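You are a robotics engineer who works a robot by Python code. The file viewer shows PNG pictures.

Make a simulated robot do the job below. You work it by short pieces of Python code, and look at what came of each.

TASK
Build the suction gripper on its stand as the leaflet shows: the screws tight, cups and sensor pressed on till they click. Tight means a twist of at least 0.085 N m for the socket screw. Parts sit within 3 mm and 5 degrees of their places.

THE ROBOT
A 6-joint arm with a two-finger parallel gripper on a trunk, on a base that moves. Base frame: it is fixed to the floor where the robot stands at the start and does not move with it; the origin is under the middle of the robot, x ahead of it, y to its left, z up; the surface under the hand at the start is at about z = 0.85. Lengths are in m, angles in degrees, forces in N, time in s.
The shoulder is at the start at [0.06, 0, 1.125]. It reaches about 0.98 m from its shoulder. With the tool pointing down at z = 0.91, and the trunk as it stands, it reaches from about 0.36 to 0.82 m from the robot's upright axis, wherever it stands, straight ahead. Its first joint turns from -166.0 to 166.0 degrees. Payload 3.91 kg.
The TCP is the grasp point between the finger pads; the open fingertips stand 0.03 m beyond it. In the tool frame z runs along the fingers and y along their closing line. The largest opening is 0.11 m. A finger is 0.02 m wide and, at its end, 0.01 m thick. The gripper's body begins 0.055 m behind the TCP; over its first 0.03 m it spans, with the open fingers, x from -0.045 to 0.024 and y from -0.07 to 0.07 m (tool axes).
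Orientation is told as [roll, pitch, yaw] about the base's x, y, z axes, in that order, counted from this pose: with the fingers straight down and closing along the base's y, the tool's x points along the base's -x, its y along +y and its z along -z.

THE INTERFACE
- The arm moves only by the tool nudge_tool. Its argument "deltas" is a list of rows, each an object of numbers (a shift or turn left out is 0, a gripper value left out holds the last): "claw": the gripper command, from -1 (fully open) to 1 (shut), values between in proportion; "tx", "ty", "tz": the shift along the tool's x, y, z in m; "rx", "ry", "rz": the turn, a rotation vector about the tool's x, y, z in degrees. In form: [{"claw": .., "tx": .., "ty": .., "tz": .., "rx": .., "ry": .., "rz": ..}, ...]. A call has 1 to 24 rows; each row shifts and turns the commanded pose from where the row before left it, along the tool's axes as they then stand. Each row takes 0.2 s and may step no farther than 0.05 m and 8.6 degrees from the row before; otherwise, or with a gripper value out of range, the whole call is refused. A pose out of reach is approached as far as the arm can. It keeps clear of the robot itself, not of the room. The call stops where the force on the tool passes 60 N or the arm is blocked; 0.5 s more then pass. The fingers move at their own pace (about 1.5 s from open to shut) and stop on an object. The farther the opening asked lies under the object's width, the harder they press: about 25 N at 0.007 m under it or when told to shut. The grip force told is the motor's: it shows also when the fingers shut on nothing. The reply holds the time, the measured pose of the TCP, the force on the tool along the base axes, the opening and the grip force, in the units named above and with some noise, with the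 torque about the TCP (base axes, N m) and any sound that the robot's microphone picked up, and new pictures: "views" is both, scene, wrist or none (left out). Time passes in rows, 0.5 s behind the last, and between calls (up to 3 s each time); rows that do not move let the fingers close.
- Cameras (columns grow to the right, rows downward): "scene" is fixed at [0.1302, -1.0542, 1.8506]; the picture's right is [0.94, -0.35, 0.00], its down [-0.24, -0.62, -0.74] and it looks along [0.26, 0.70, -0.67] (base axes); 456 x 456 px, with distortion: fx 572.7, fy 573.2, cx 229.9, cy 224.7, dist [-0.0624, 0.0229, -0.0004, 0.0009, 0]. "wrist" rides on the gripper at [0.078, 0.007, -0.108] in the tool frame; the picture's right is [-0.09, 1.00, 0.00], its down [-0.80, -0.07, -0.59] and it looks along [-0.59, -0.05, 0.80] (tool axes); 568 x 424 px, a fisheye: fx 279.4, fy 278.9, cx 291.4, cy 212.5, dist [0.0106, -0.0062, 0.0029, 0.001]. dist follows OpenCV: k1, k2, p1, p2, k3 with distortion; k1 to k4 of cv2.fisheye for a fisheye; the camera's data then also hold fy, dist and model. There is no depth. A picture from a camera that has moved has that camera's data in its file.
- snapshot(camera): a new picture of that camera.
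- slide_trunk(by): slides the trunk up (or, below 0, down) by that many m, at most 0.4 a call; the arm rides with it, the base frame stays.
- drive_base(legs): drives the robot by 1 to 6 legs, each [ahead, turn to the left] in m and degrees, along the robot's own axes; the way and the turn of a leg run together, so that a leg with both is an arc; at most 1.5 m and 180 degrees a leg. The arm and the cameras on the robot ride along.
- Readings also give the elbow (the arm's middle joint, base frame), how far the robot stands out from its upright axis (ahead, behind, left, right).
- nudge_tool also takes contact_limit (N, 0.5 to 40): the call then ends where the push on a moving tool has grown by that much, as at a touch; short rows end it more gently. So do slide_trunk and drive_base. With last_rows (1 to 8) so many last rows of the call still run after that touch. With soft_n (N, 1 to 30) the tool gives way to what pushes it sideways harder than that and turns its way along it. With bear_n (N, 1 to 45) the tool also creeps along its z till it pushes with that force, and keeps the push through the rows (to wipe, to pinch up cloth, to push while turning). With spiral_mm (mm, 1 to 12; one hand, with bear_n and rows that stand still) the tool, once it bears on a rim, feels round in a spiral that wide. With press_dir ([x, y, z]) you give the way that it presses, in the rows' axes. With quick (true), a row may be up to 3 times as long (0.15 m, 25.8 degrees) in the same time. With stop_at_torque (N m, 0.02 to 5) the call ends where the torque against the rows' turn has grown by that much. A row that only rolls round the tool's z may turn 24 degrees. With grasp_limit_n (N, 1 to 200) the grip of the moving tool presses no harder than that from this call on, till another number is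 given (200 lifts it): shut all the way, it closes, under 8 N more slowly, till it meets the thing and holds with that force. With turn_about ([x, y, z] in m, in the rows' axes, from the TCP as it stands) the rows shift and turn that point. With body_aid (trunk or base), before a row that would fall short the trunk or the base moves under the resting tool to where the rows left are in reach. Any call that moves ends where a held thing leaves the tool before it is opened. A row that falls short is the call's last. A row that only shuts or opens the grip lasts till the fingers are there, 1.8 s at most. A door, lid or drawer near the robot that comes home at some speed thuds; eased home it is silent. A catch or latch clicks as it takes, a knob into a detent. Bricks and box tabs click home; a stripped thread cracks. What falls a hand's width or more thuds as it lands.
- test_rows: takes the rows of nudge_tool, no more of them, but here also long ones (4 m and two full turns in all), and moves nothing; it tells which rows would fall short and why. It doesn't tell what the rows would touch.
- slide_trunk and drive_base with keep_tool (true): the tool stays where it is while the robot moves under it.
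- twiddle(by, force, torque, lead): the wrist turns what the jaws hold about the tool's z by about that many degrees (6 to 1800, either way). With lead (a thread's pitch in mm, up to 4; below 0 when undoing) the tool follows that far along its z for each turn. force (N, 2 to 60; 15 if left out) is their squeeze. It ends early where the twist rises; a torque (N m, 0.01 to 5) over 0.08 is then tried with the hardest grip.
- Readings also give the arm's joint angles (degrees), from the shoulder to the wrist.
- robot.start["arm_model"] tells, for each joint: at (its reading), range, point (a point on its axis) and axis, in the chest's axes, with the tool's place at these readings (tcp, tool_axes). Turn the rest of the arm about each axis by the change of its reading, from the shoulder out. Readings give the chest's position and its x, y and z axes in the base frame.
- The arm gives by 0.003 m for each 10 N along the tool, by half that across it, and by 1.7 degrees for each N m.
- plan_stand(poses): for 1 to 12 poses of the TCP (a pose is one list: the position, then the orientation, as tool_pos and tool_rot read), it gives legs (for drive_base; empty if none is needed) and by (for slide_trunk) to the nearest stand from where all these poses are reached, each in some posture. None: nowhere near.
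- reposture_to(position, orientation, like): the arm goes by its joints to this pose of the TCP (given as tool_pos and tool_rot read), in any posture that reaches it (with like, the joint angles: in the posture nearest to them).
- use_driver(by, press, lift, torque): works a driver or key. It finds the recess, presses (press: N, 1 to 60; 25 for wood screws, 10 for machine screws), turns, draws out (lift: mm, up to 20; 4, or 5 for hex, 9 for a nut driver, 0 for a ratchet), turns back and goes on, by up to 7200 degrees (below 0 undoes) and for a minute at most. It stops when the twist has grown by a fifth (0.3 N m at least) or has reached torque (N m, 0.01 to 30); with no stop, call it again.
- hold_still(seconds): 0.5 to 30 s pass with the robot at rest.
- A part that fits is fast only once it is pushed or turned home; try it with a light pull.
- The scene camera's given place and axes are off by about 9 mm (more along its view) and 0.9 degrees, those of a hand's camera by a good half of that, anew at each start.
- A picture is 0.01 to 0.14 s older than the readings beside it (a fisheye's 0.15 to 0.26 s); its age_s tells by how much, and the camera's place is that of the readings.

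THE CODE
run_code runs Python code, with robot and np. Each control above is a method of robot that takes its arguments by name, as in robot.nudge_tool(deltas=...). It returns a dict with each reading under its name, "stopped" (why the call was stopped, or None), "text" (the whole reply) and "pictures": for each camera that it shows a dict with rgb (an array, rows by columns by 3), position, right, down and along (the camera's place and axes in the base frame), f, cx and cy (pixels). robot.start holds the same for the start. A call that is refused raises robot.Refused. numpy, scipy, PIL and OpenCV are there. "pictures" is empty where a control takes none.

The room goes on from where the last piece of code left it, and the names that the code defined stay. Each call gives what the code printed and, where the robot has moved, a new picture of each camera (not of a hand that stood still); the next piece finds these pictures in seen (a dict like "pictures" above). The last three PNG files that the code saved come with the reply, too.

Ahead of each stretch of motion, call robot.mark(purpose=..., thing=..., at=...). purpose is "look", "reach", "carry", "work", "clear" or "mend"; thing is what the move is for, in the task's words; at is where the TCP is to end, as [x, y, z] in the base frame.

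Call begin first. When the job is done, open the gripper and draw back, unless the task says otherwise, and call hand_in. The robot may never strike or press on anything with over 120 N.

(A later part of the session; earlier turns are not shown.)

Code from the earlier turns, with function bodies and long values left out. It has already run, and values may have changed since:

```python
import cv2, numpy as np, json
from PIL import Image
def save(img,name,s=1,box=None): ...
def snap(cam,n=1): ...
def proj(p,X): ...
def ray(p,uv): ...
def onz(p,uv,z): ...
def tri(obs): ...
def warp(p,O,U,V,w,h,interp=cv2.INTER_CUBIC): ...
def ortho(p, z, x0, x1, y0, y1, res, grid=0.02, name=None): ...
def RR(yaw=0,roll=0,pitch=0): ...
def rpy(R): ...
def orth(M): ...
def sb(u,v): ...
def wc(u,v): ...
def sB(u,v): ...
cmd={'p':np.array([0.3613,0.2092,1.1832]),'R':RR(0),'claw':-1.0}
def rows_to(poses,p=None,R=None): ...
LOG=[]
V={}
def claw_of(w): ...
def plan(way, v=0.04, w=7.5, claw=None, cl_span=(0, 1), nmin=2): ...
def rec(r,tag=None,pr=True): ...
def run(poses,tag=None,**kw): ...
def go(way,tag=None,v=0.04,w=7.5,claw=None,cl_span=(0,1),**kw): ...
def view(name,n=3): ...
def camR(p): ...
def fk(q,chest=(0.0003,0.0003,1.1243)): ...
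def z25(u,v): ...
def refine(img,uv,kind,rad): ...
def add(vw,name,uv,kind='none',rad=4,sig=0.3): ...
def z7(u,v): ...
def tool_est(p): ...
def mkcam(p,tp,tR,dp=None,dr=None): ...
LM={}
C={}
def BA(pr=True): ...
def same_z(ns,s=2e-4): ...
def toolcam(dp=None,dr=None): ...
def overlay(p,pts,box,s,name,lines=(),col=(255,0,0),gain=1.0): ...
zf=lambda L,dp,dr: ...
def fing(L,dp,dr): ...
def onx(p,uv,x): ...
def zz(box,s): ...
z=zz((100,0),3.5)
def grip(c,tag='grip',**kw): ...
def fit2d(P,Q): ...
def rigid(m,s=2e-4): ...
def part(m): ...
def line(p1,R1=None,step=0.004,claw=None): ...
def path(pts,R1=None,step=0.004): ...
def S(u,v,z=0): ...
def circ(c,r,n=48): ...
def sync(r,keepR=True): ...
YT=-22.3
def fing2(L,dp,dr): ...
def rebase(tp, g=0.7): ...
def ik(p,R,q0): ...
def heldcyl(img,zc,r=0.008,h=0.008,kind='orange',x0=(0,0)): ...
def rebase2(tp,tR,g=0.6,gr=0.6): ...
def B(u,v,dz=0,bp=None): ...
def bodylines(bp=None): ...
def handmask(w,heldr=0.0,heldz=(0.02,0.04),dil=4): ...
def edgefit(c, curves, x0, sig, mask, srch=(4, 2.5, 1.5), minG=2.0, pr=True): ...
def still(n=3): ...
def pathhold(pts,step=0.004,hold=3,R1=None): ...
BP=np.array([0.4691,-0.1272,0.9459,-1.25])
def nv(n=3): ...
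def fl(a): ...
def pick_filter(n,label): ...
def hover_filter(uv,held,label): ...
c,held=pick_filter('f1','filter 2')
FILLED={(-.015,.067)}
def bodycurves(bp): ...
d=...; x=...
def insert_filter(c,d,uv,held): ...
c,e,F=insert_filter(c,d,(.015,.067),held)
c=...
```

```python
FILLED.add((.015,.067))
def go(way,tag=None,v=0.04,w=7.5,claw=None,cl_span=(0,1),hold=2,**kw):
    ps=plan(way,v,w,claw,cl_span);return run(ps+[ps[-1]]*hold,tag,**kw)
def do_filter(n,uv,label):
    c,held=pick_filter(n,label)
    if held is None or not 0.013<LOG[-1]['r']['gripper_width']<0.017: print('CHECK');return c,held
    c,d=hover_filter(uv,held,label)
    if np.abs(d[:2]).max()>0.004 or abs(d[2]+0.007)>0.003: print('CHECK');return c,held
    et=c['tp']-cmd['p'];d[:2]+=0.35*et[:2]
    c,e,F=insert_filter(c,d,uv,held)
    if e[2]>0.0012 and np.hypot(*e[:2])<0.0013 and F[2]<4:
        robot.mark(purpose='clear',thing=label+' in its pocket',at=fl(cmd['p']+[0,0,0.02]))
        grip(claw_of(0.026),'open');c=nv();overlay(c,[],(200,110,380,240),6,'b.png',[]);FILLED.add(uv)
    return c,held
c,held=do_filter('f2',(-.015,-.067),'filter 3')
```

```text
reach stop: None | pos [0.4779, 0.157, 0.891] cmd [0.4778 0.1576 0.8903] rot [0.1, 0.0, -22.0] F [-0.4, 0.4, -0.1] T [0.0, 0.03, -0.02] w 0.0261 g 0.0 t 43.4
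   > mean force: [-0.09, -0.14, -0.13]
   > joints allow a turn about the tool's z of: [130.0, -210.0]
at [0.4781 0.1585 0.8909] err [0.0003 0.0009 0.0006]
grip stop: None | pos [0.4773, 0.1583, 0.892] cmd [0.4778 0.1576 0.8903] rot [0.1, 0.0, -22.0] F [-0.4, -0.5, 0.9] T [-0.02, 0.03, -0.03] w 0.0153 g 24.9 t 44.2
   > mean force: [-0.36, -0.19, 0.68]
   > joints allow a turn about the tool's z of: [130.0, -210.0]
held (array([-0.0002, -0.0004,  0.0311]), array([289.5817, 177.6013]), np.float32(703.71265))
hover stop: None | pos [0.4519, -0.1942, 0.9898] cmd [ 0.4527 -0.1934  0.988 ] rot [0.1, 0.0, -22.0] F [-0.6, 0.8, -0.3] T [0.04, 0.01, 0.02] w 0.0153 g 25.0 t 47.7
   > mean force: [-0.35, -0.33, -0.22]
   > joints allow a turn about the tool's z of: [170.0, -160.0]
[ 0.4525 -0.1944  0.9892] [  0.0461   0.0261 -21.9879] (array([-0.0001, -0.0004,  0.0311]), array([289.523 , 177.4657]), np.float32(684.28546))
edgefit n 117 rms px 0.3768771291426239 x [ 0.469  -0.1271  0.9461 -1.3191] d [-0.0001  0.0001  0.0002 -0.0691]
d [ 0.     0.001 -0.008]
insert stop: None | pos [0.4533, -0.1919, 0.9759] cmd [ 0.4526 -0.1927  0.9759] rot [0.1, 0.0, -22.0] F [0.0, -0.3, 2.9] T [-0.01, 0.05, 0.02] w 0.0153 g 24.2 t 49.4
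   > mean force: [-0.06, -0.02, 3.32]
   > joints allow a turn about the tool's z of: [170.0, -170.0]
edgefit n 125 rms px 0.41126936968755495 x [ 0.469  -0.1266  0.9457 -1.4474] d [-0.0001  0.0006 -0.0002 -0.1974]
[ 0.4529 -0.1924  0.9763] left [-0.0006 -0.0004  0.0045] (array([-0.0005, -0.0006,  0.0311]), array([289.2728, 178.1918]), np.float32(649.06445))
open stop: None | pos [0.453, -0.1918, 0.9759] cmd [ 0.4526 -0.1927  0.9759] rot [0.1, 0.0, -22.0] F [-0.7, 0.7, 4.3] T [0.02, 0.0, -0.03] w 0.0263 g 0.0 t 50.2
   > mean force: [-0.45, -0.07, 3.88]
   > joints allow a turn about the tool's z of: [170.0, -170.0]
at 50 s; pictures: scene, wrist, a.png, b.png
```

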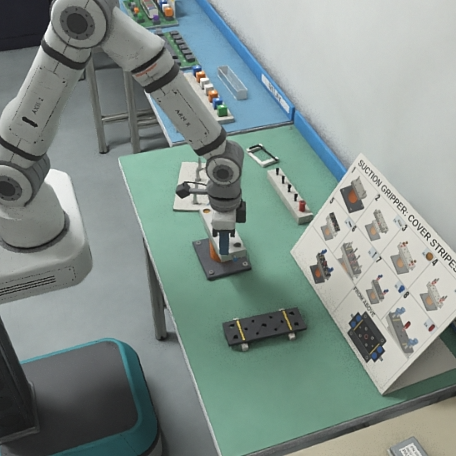

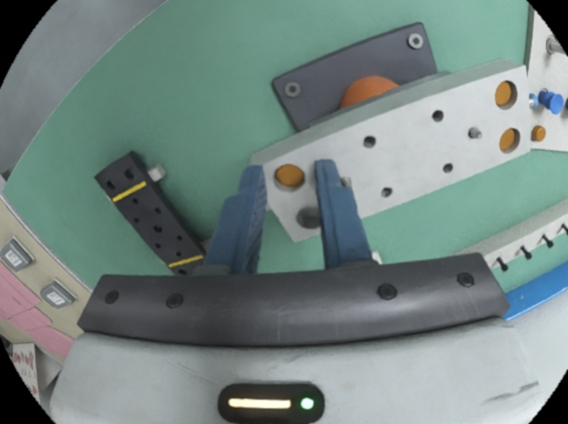

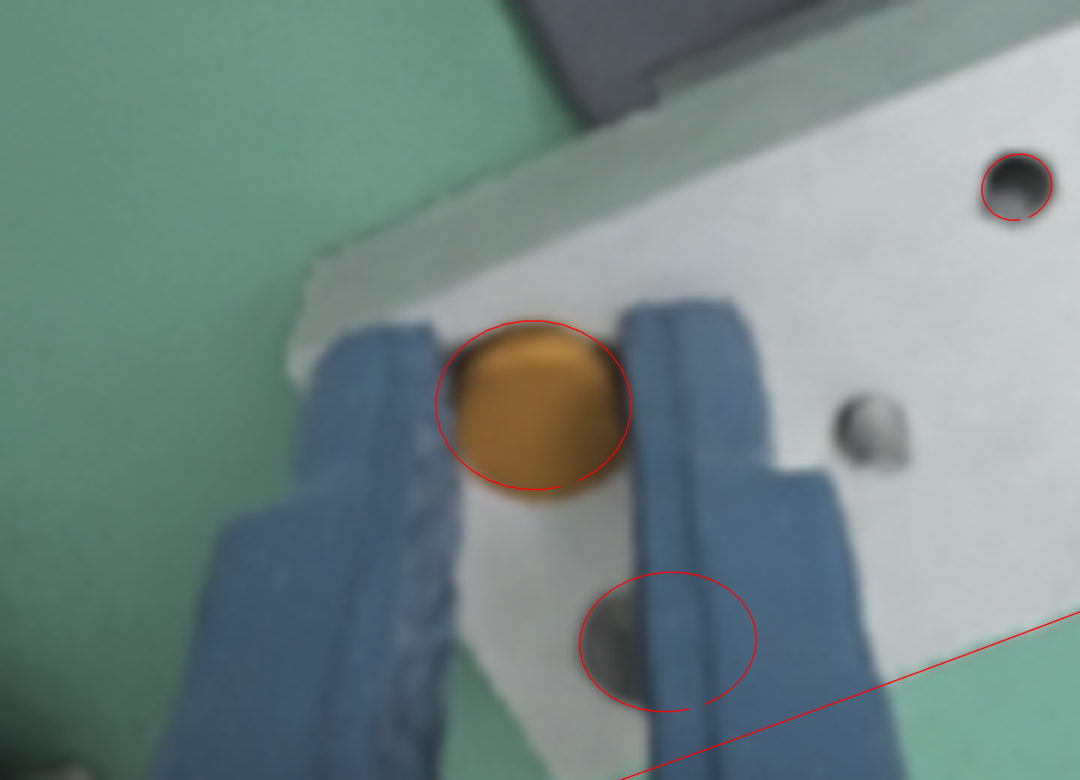

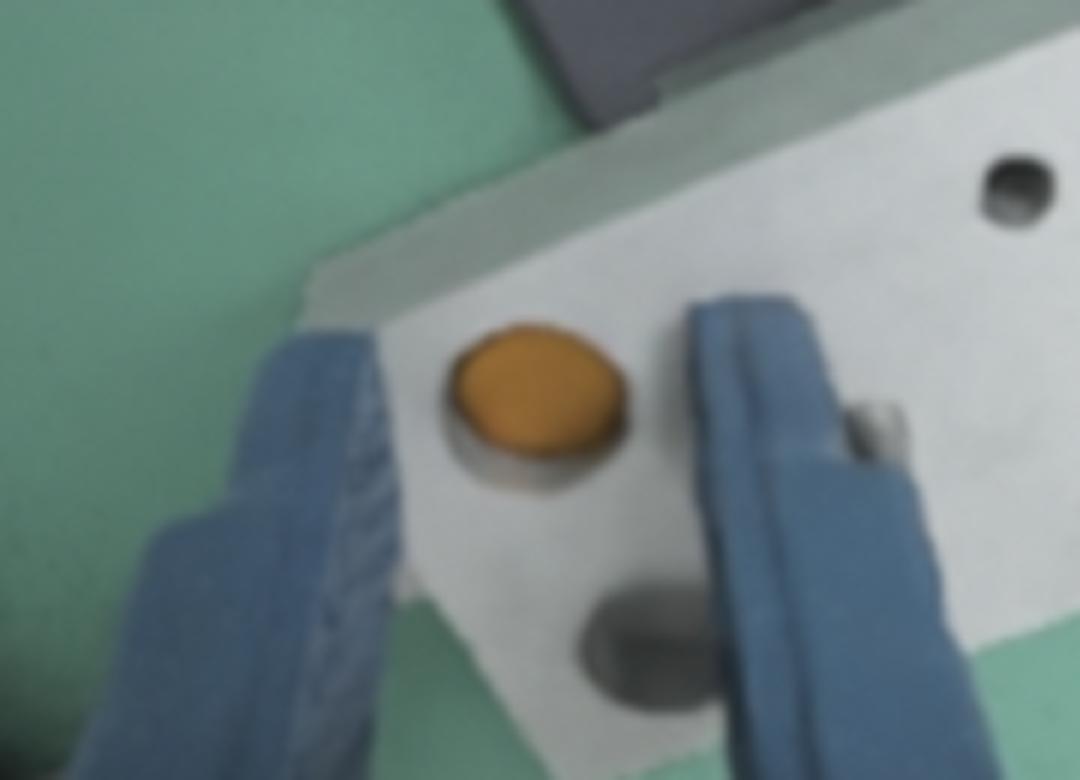

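```python
def insert_filter(c,d,uv,held):
    p0=cmd['p'].copy();dz=0.9776-(0.35*c['tp'][2]+0.65*p0[2])
    r=run(pathhold([p0+[d[0],d[1],d[2]+0.002],p0+[d[0],d[1],dz]],0.003,2),'insert')
    c=nv();x=edgefit(c,bodycurves,BP,[.002,.002,.001,.3],handmask(0.0154,0.01));e=B(*uv,0,x)-(c['tp']+c['tR']@held);print(c['tp'],'left',e,heldcyl(c['rgb'],held[2]-0.004))
    overlay(c,[],(200,110,380,240),6,'a.png',bodycurves(x))
    return c,e,np.array(r['mean force'])
c,held=do_filter('f3',(.015,-.067),'filter 4')
```

```text
reach stop: None | pos [0.5578, 0.0432, 0.8889] cmd [0.557  0.0445 0.8903] rot [0.1, 0.0, -22.0] F [-0.4, -0.2, 0.7] T [0.03, -0.01, 0.02] w 0.0263 g 0.1 t 53.5
   > mean force: [0.39, 0.61, 0.18]
   > joints allow a turn about the tool's z of: [140.0, -200.0]
at [0.5577 0.0437 0.8891] err [ 0.0007 -0.0008 -0.0012]
grip stop: None | pos [0.5558, 0.0437, 0.8905] cmd [0.557  0.0445 0.8903] rot [0.1, 0.0, -22.0] F [-0.5, 0.4, 1.9] T [0.0, 0.01, -0.01] w 0.0152 g 24.8 t 54.3
   > mean force: [-0.22, 0.11, 0.78]
   > joints allow a turn about the tool's z of: [140.0, -200.0]
held (array([-0.0005, -0.0004,  0.0297]), array([289.6317, 179.3969]), np.float32(704.8696))
hover stop: None | pos [0.4829, -0.1947, 0.9862] cmd [ 0.4823 -0.1939  0.9866] rot [0.1, 0.0, -22.0] F [0.2, -0.5, -0.4] T [0.0, -0.01, -0.04] w 0.0152 g 25.4 t 57.2
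   > mean force: [0.36, 0.27, -0.39]
   > joints allow a turn about the tool's z of: [170.0, -170.0]
[ 0.4832 -0.1946  0.9862] [  0.0298   0.0316 -22.0041] (array([-0.0002, -0.0004,  0.0297]), array([289.6084, 178.9326]), np.float32(705.41846))
edgefit n 114 rms px 0.4621479097964142 x [ 0.4692 -0.1272  0.946  -1.3026] d [ 0.0001  0.      0.0001 -0.0526]
d [-0.0009  0.0006 -0.0064]
insert stop: None | pos [0.4835, -0.194, 0.9774] cmd [ 0.4818 -0.1936  0.9778] rot [0.1, 0.0, -22.0] F [-0.8, -0.8, 0.8] T [-0.03, -0.01, 0.01] w 0.0152 g 24.5 t 58.5
   > mean force: [0.28, -0.99, 0.72]
   > joints allow a turn about the tool's z of: [170.0, -170.0]
edgefit n 112 rms px 0.51611250836806 x [ 0.4693 -0.1273  0.9453 -1.3603] d [ 0.0002 -0.0001 -0.0006 -0.1103]
[ 0.4829 -0.1936  0.9776] left [-0.0005 -0.0005  0.0014] (array([-0.0003, -0.0005,  0.0297]), array([289.4466, 179.0056]), np.float32(707.3655))
open stop: None | pos [0.4836, -0.1939, 0.9771] cmd [ 0.4818 -0.1936  0.9778] rot [0.1, 0.0, -22.0] F [-0.1, -0.2, -0.3] T [0.01, -0.02, 0.0] w 0.0261 g 0.0 t 59.1
   > mean force: [-0.14, -0.43, -0.3]
   > joints allow a turn about the tool's z of: [170.0, -170.0]
at 59 s; pictures: scene, wrist, a.png, b.png
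```

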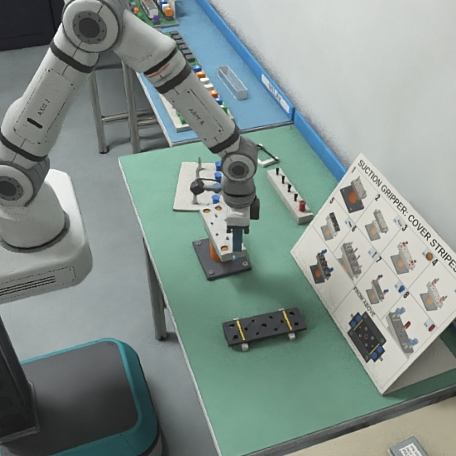

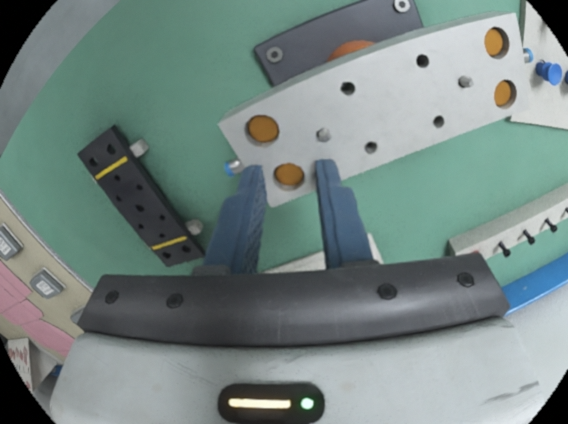

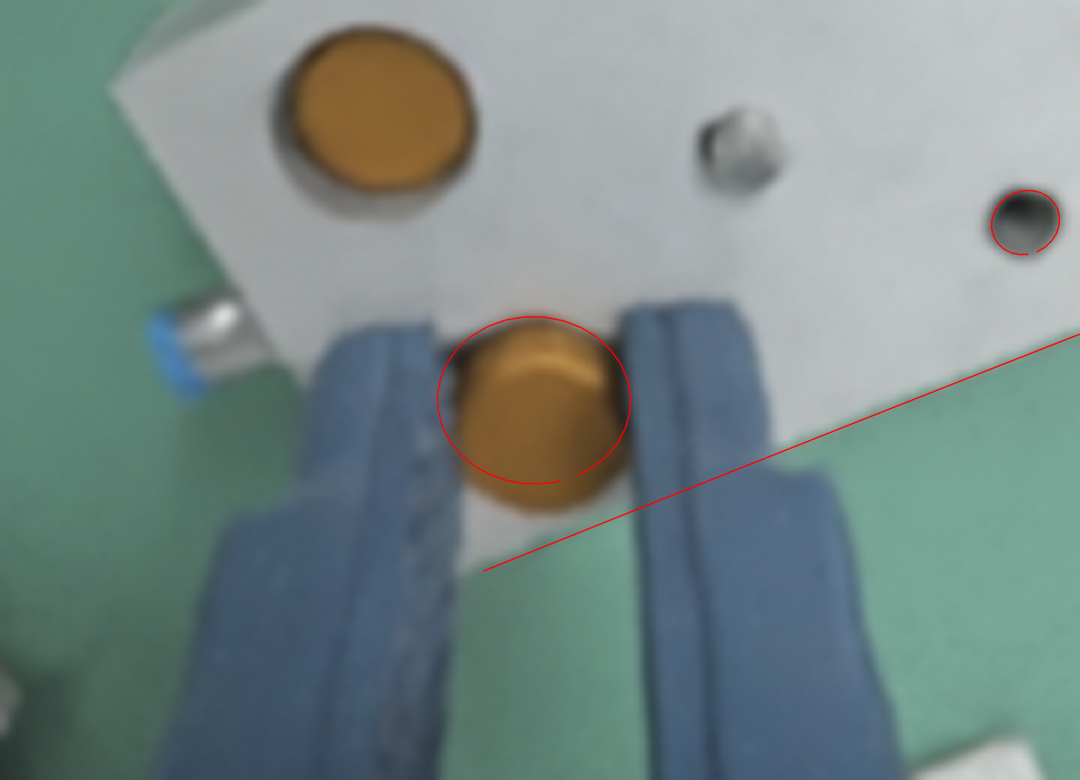

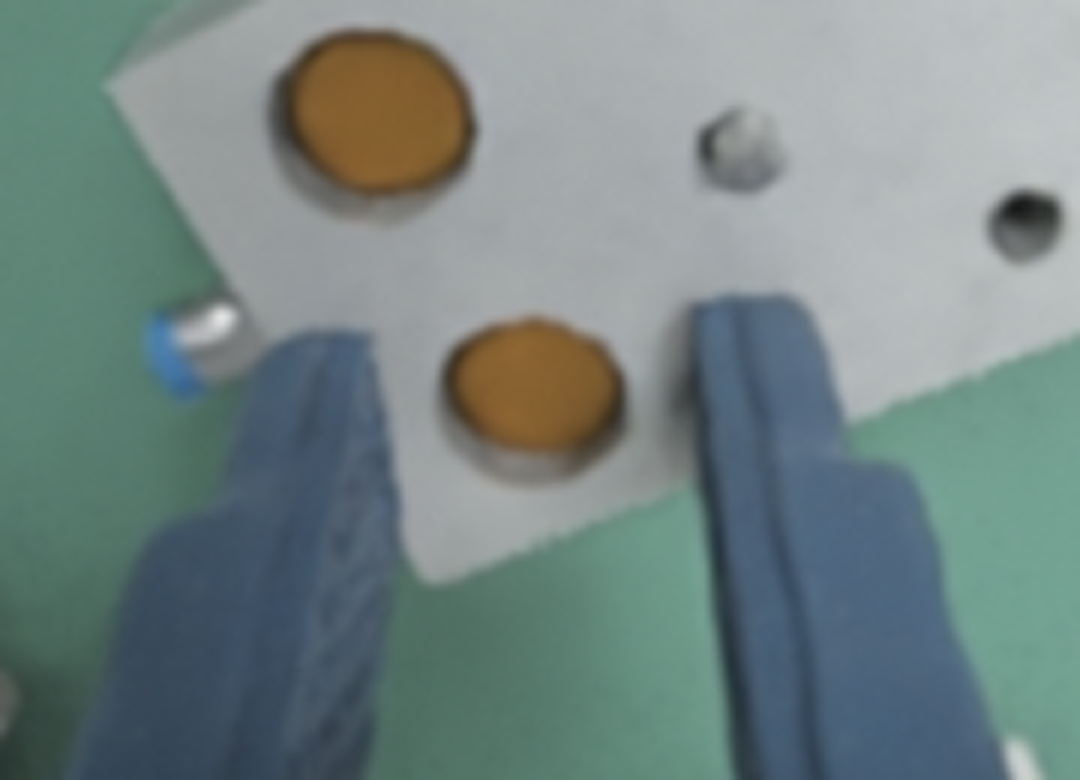

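```python
def cam(k):
    if k in C: return C[k]
    c=mkcam(V[k],*tool_est(V[k]));c['key']=k;return c
for k in V:
    if k!='s': print(k,np.round(V[k]['cp'],3),V[k]['rd']['gripper_width'],end=' | ')
T=np.array([(0.4702,0.0786),(0.4888,0.126),(0.5078,0.1728),(0.5272,0.218)])
def stem(x,y,z0=0.8567,fl_=(0.008,0.003),sh=(0.0045,0.038),tip=(0.003,0.048)):
    return [circ((x,y,z0),fl_[0]),circ((x,y,z0+fl_[1]),fl_[0]),circ((x,y,z0+sh[1]),sh[0]),circ((x,y,z0+tip[1]),tip[0])]
ls=sum([stem(*t) for t in T],[])
overlay(cam('v9'),[],(360,180,568,280),6.5,'a.png',ls);
overlay(cam('v17'),[],(400,10,568,150),8,'b.png',ls);
overlay(cam('v20'),[],(80,150,480,280),3.4,'c.png',ls);
```

```text
w0 [0.361 0.209 1.183] 0.11 | v1 [0.44 0.06 1.07] 0.11 | v2 [ 0.465 -0.11   1.015] 0.11 | v3 [0.66 0.02 1.01] 0.11 | v4 [0.806 0.033 0.945] 0.0801 | v5 [0.805 0.032 0.887] 0.0578 | v6 [ 0.469 -0.128  0.997] 0.0578 | v7 [ 0.469 -0.126  0.961] 0.0578 | v8 [0.428 0.082 0.935] 0.0284 | v9 [0.429 0.082 0.89 ] 0.0154 | v10 [ 0.458 -0.059  0.986] 0.0154 | v11 [ 0.459 -0.059  0.976] 0.0153 | v12 [ 0.459 -0.06   0.976] 0.0153 | v13 [ 0.459 -0.06   0.976] 0.0263 | v14 [0.459 0.119 0.89 ] 0.0263 | v15 [0.459 0.119 0.89 ] 0.0151 | v16 [ 0.485 -0.06   0.987] 0.0151 | v17 [ 0.485 -0.06   0.987] 0.0151 | v18 [ 0.485 -0.062  0.978] 0.0151 | v19 [ 0.485 -0.062  0.978] 0.0261 | v20 [0.478 0.158 0.89 ] 0.0261 | v21 [0.478 0.158 0.89 ] 0.0153 | v22 [ 0.453 -0.193  0.988] 0.0153 | v23 [ 0.453 -0.193  0.976] 0.0153 | v24 [ 0.453 -0.193  0.976] 0.0263 | v25 [0.557 0.044 0.89 ] 0.0263 | v26 [0.557 0.044 0.89 ] 0.0152 | v27 [ 0.482 -0.194  0.987] 0.0152 | v28 [ 0.482 -0.194  0.978] 0.0152 | v29 [ 0.482 -0.194  0.978] 0.0261 |
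at 59 s; pictures: a.png, b.png, c.png
```

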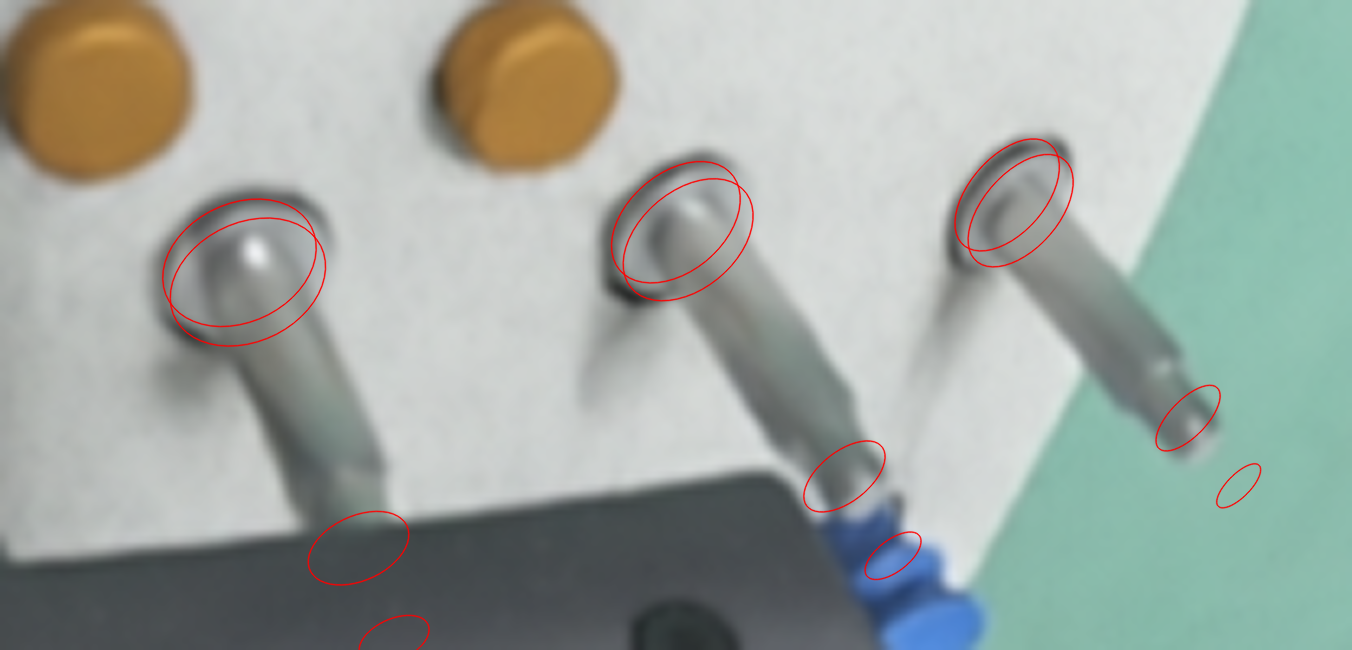

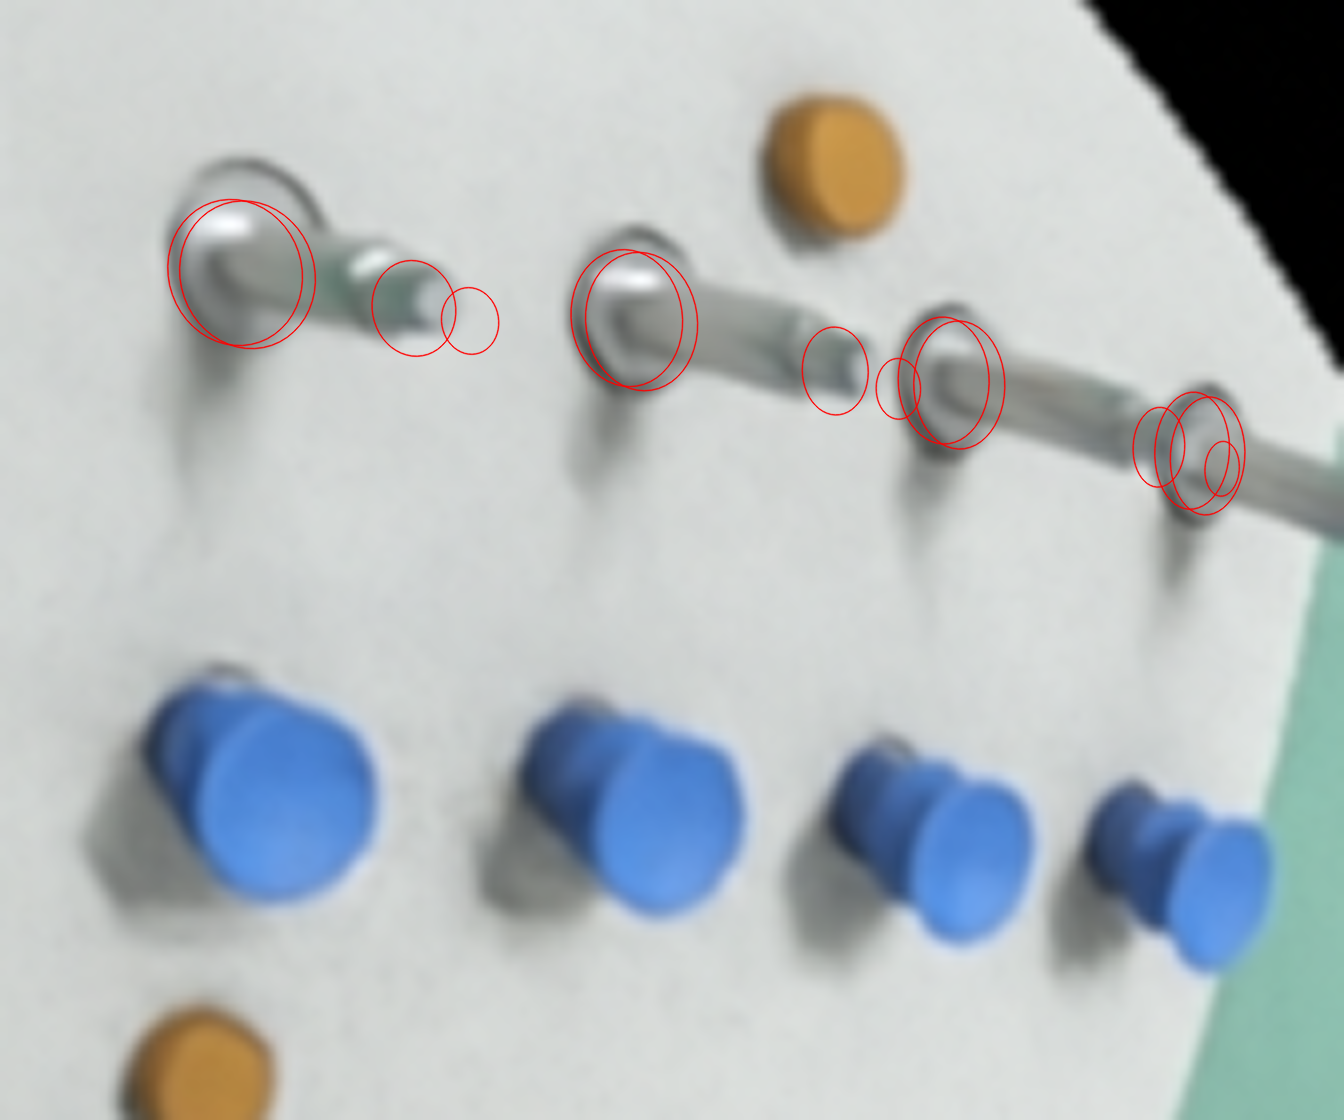

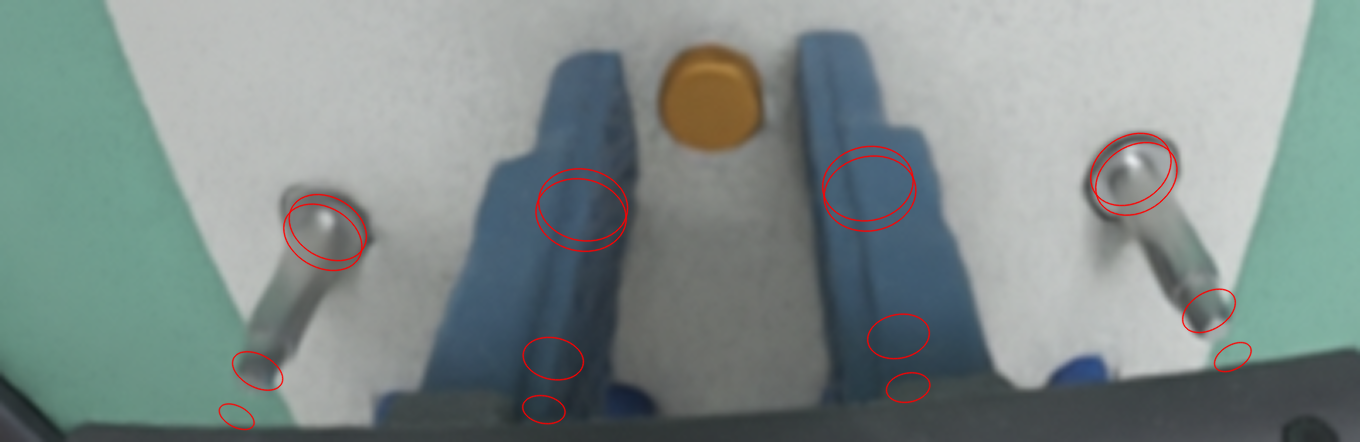

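```python
a=zz((400,10),8);b=zz((55,0),8);e9=zz((360,180),6.5);e20=zz((80,150),3.4)
print('t0 tip',tri([(cam('v17'),a(433,302)),(cam('v3'),b(185,810))]))
print('t1 tip',tri([(cam('v17'),a(866,370)),(cam('v3'),b(188,373)),(cam('v8'),z(1024,768))]))
for k,fn,uvs in (('v17',a,[(243,250),(636,308),(950,378),(1203,452)]),('v9',e9,[None,(246,268),(678,226),(1011,203)]),('v20',e20,[(324,222),None,None,(1132,175)])):
    print(k,[None if u is None else onz(cam(k),fn(*u),0.8565)[:2] for u in uvs])
print('cup tops',tri([(cam('v17'),a(288,803)),(cam('v3'),b(648,820))]),tri([(cam('v17'),a(668,825)),(cam('v3'),b(692,398))]))
T=np.array([(0.4685,0.0792),(0.4878,0.1258),(0.5072,0.1722),(0.5268,0.2183)])
def stem(x,y,z0=0.8565):
    return [circ((x,y,z0),0.008),circ((x,y,z0),0.0045),circ((x,y,z0+0.03),0.0045),circ((x,y,z0+0.040),0.0027)]
ls=sum([stem(*t) for t in T],[])
overlay(cam('v9'),[],(360,180,568,280),6.5,'a.png',ls);
overlay(cam('v17'),[],(400,10,568,150),8,'b.png',ls);
overlay(cam('v3'),[],(55,0,210,140),8,'c.png',ls);
```

```text
t0 tip (array([0.4695, 0.0788, 0.8978]), [array([-0.3,  0.3]), array([-0.2, -0.2])])
t1 tip (array([0.4881, 0.1268, 0.8979]), [array([-0.9, -0.3]), array([-0.3, -0.3]), array([0.4, 0.7])])
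v17 [array([0.4682, 0.0804]), array([0.4881, 0.1277]), array([0.5078, 0.1741]), array([0.528 , 0.2205])]
v9 [None, array([0.4898, 0.1265]), array([0.5085, 0.1731]), array([0.529 , 0.2188])]
v20 [array([0.4689, 0.0789]), None, None, array([0.5286, 0.218 ])]
cup tops (array([0.5201, 0.0579, 0.8774]), [array([-0.2,  0.2]), array([-0.2, -0.2])]) (array([0.5391, 0.104 , 0.8775]), [array([-0.3,  0.3]), array([-0.3, -0.3])])
at 59 s; pictures: a.png, b.png, c.png
```

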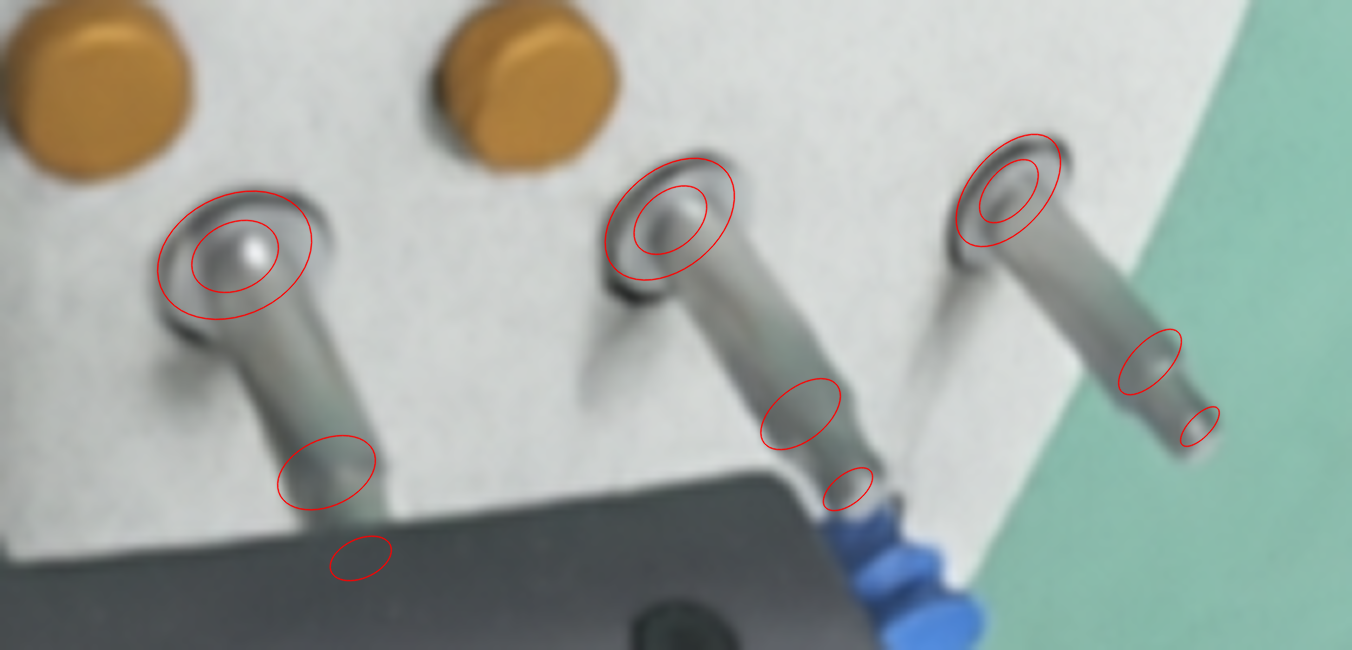

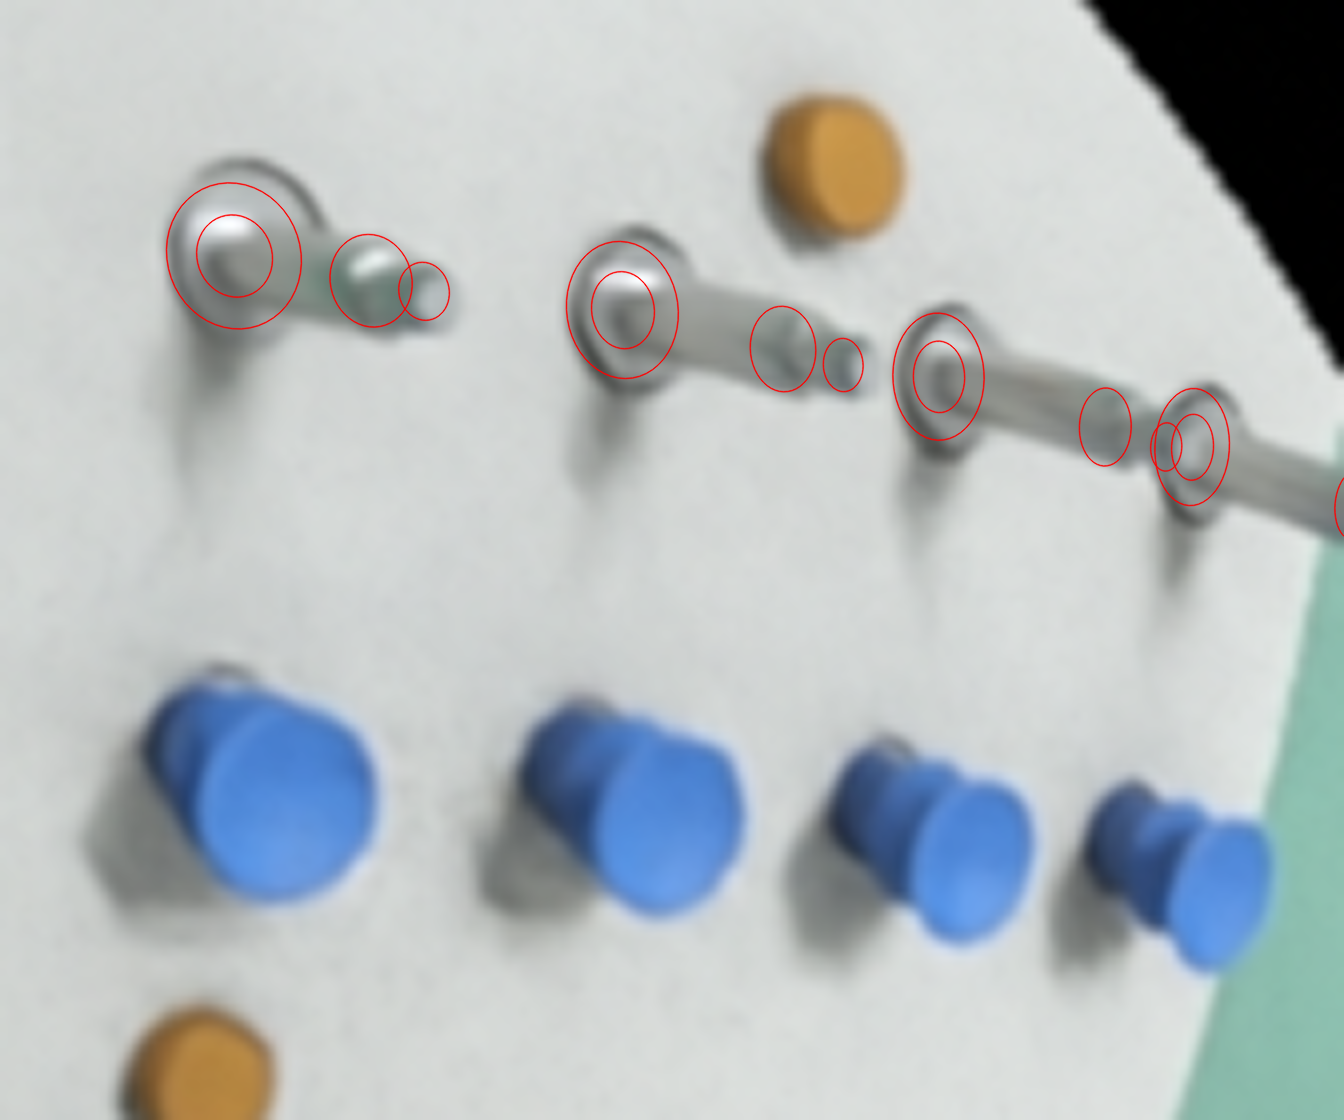

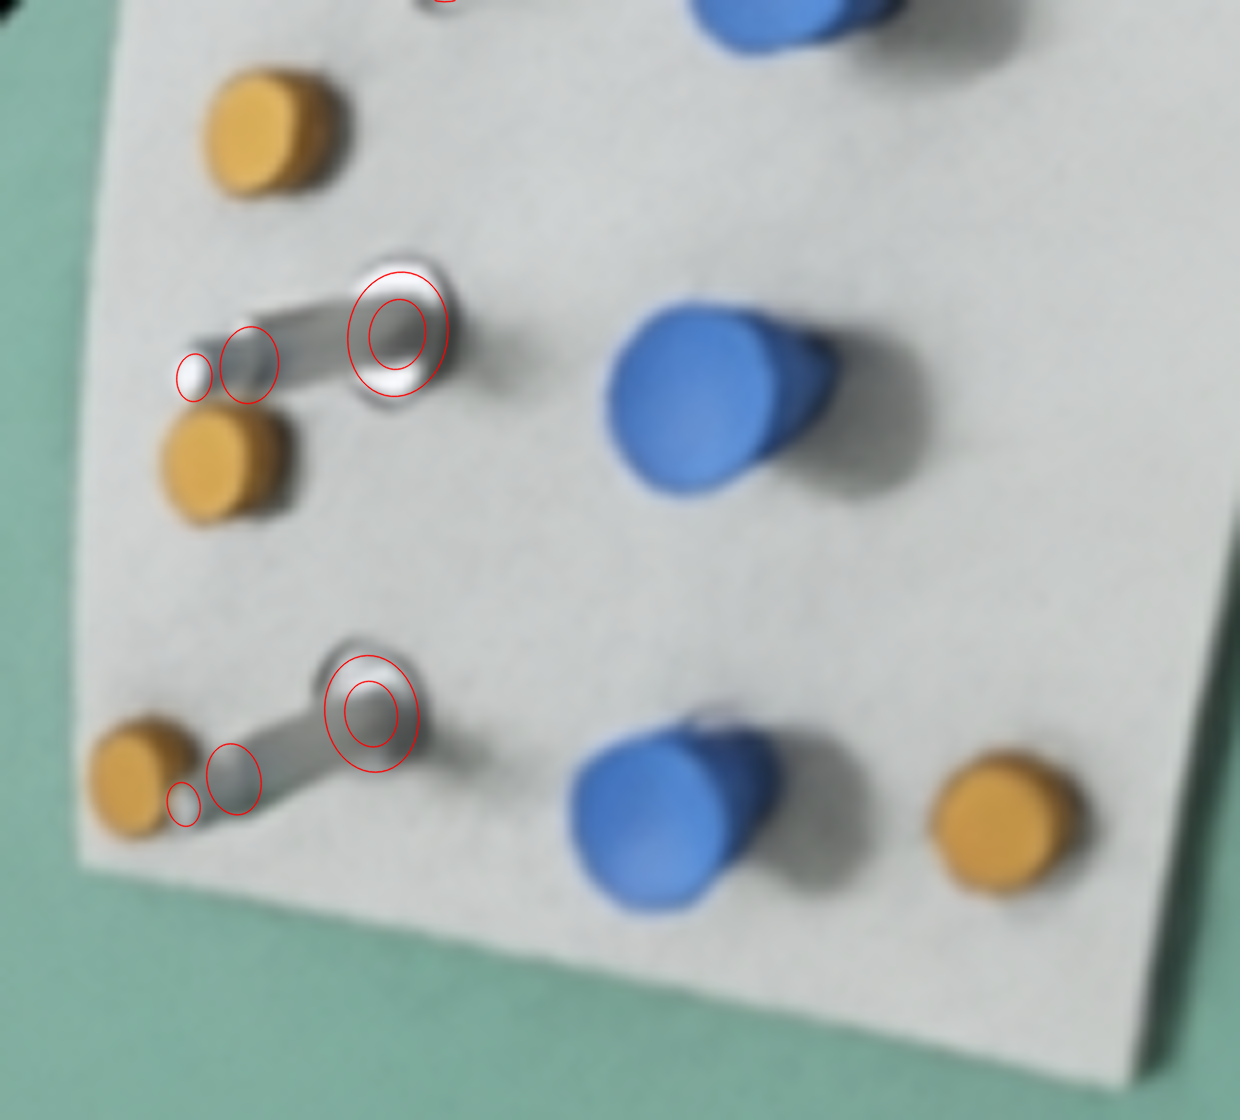

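```python
T=np.array([(0.4695,0.0790),(0.4888,0.1265),(0.5082,0.1730),(0.5280,0.2188)])
ZS=0.898
def pick_stem(i,lift):
    g=np.array([T[i][0],T[i][1],ZS]);p0=cmd['p'].copy()
    robot.mark(purpose='reach',thing='stem %d (leaflet step 4)'%(i+1),at=fl(g))
    mid=np.array([0.35*p0[0]+0.65*g[0],max(0.35*p0[1]+0.65*g[1],0.015),max(0.997,lift-0.02)])
    go([(np.array([p0[0],p0[1],lift]),RR(YT)),(mid,RR(YT)),(g+[0,0,0.06],RR(YT)),(g+[0,0,0.03],RR(YT)),(g,RR(YT))],'reach',v=0.035,claw=claw_of(0.022),cl_span=(0.3,1))
    c=nv();print('at',c['tp'],'err',c['tp']-g)
    overlay(c,[],(230,120,360,270),6,'a.png',stem(*T[i]))
    return c
c=pick_stem(0,1.0)
```

```text
reach stop: None | pos [0.4691, 0.0798, 0.8977] cmd [0.4695 0.079  0.898 ] rot [-0.1, -0.1, -22.2] F [0.3, -0.8, -0.1] T [0.0, 0.0, 0.04] w 0.0212 g 0.0 t 62.4
   > mean force: [0.11, -0.04, 0.29]
   > joints allow a turn about the tool's z of: [140.0, -200.0]
at [0.469  0.0795 0.8978] err [-0.0005  0.0005 -0.0002]
at 62 s; pictures: scene, wrist, a.png
```

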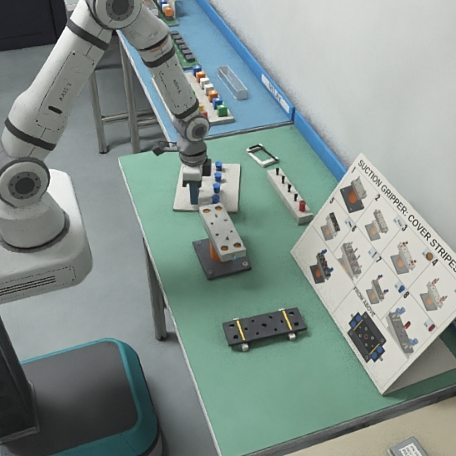

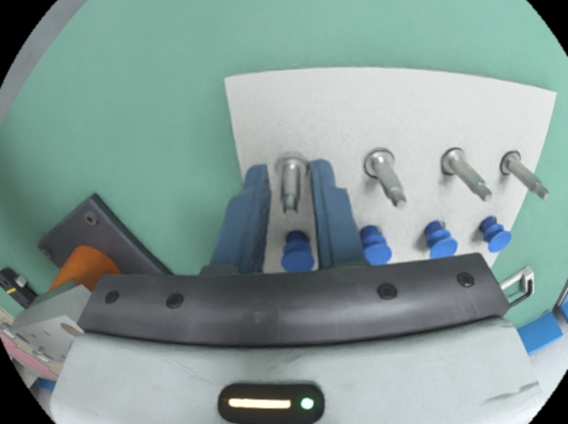

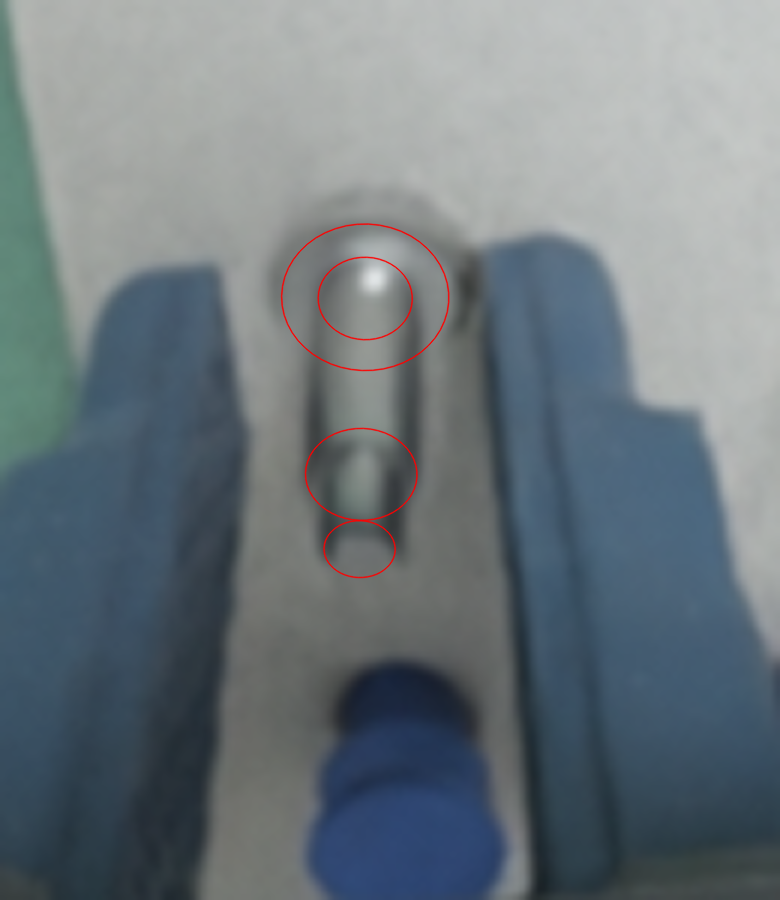

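```python
def hover_stem(uv,label,held):
    tgt=B(*uv)-RR(YT)@held;p0=cmd['p'].copy()
    robot.mark(purpose='carry',thing=label+' into its pocket',at=fl(tgt))
    mid=np.array([0.6*p0[0]+0.4*tgt[0],min(0.6*p0[1]+0.4*tgt[1],0.035),1.012])
    go([(p0+[0,0,0.058],RR(YT)),(mid,RR(YT)),(tgt+[0,0.01,0.018],RR(YT)),(tgt+[0,0,0.007],RR(YT))],'hover',v=0.035)
    c=nv();print(c['tp'],rpy(c['tR']))
    x=edgefit(c,bodycurves,BP,[.002,.002,.001,0.3],handmask(0.009,0.01,(0,0.05))|stemmask(c));d=B(*uv,0,x)-(c['tp']+c['tR']@held);print('d',d)
    return c,d,x
PLACED=[]
def stemmask(c,r=0.0095):
    m=np.zeros((424,568),np.uint8)
    for uv in PLACED:
        P=np.vstack([circ(B(*uv,0),r),circ(B(*uv,0.043),r*0.6)]);cv2.fillConvexPoly(m,cv2.convexHull(np.round(proj(c,P)).astype(np.int32)),1)
    return cv2.dilate(m,np.ones((7,7),np.uint8))>0
def heldstem(c,h,zt=0.0415):
    return [c['tp']+l@c['tR'].T for l in [circ((h[0],h[1],zt+0.004),0.008),circ((h[0],h[1],zt),0.008),circ((h[0],h[1],zt-0.031),0.0045),circ((h[0],h[1],zt-0.0413),0.003)]]
grip(1);c=nv();held=np.array([0.0,-0.0003,0.0455])
overlay(c,[],(240,130,345,230),8,'a.png',heldstem(c,held));
c,d,x=hover_stem((.015,-.067),'stem 1',held)
overlay(c,[],(200,90,470,240),5,'b.png',bodycurves(x)+[circ(B(u,-.067,0,x),0.0088) for u in(-.015,.015)]);
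a1=overlay(c,[],(255,135,325,225),9,None,heldstem(c,held));a2=overlay(c,[],(255,135,325,225),9,None,[],gain=1.3);Image.fromarray(np.hstack([a1,a2])).save('c.png')
```

```text
grip stop: None | pos [0.4693, 0.0799, 0.8976] cmd [0.4695 0.079  0.898 ] rot [-0.1, -0.1, -22.2] F [0.5, -0.2, -1.0] T [-0.02, 0.0, -0.01] w 0.0085 g 24.5 t 63.2
   > mean force: [0.08, 0.07, -0.14]
   > joints allow a turn about the tool's z of: [140.0, -200.0]
hover stop: None | pos [0.4822, -0.1947, 0.9975] cmd [ 0.4827 -0.1942  0.9984] rot [0.0, 0.2, -22.1] F [0.7, -0.3, 0.6] T [0.02, 0.02, -0.01] w 0.0085 g 25.0 t 66.1
   > mean force: [-0.13, 0.14, -0.32]
   > joints allow a turn about the tool's z of: [170.0, -170.0]
[ 0.4834 -0.1947  0.9982] [ -0.0715   0.1924 -22.1233]
edgefit n 115 rms px 0.39323409985698105 x [ 0.4689 -0.1271  0.9452 -1.3467] d [-0.0002  0.0001 -0.0007 -0.0967]
d [-0.0008  0.0006 -0.0075]
at 66 s; pictures: scene, wrist, a.png, b.png, c.png
```

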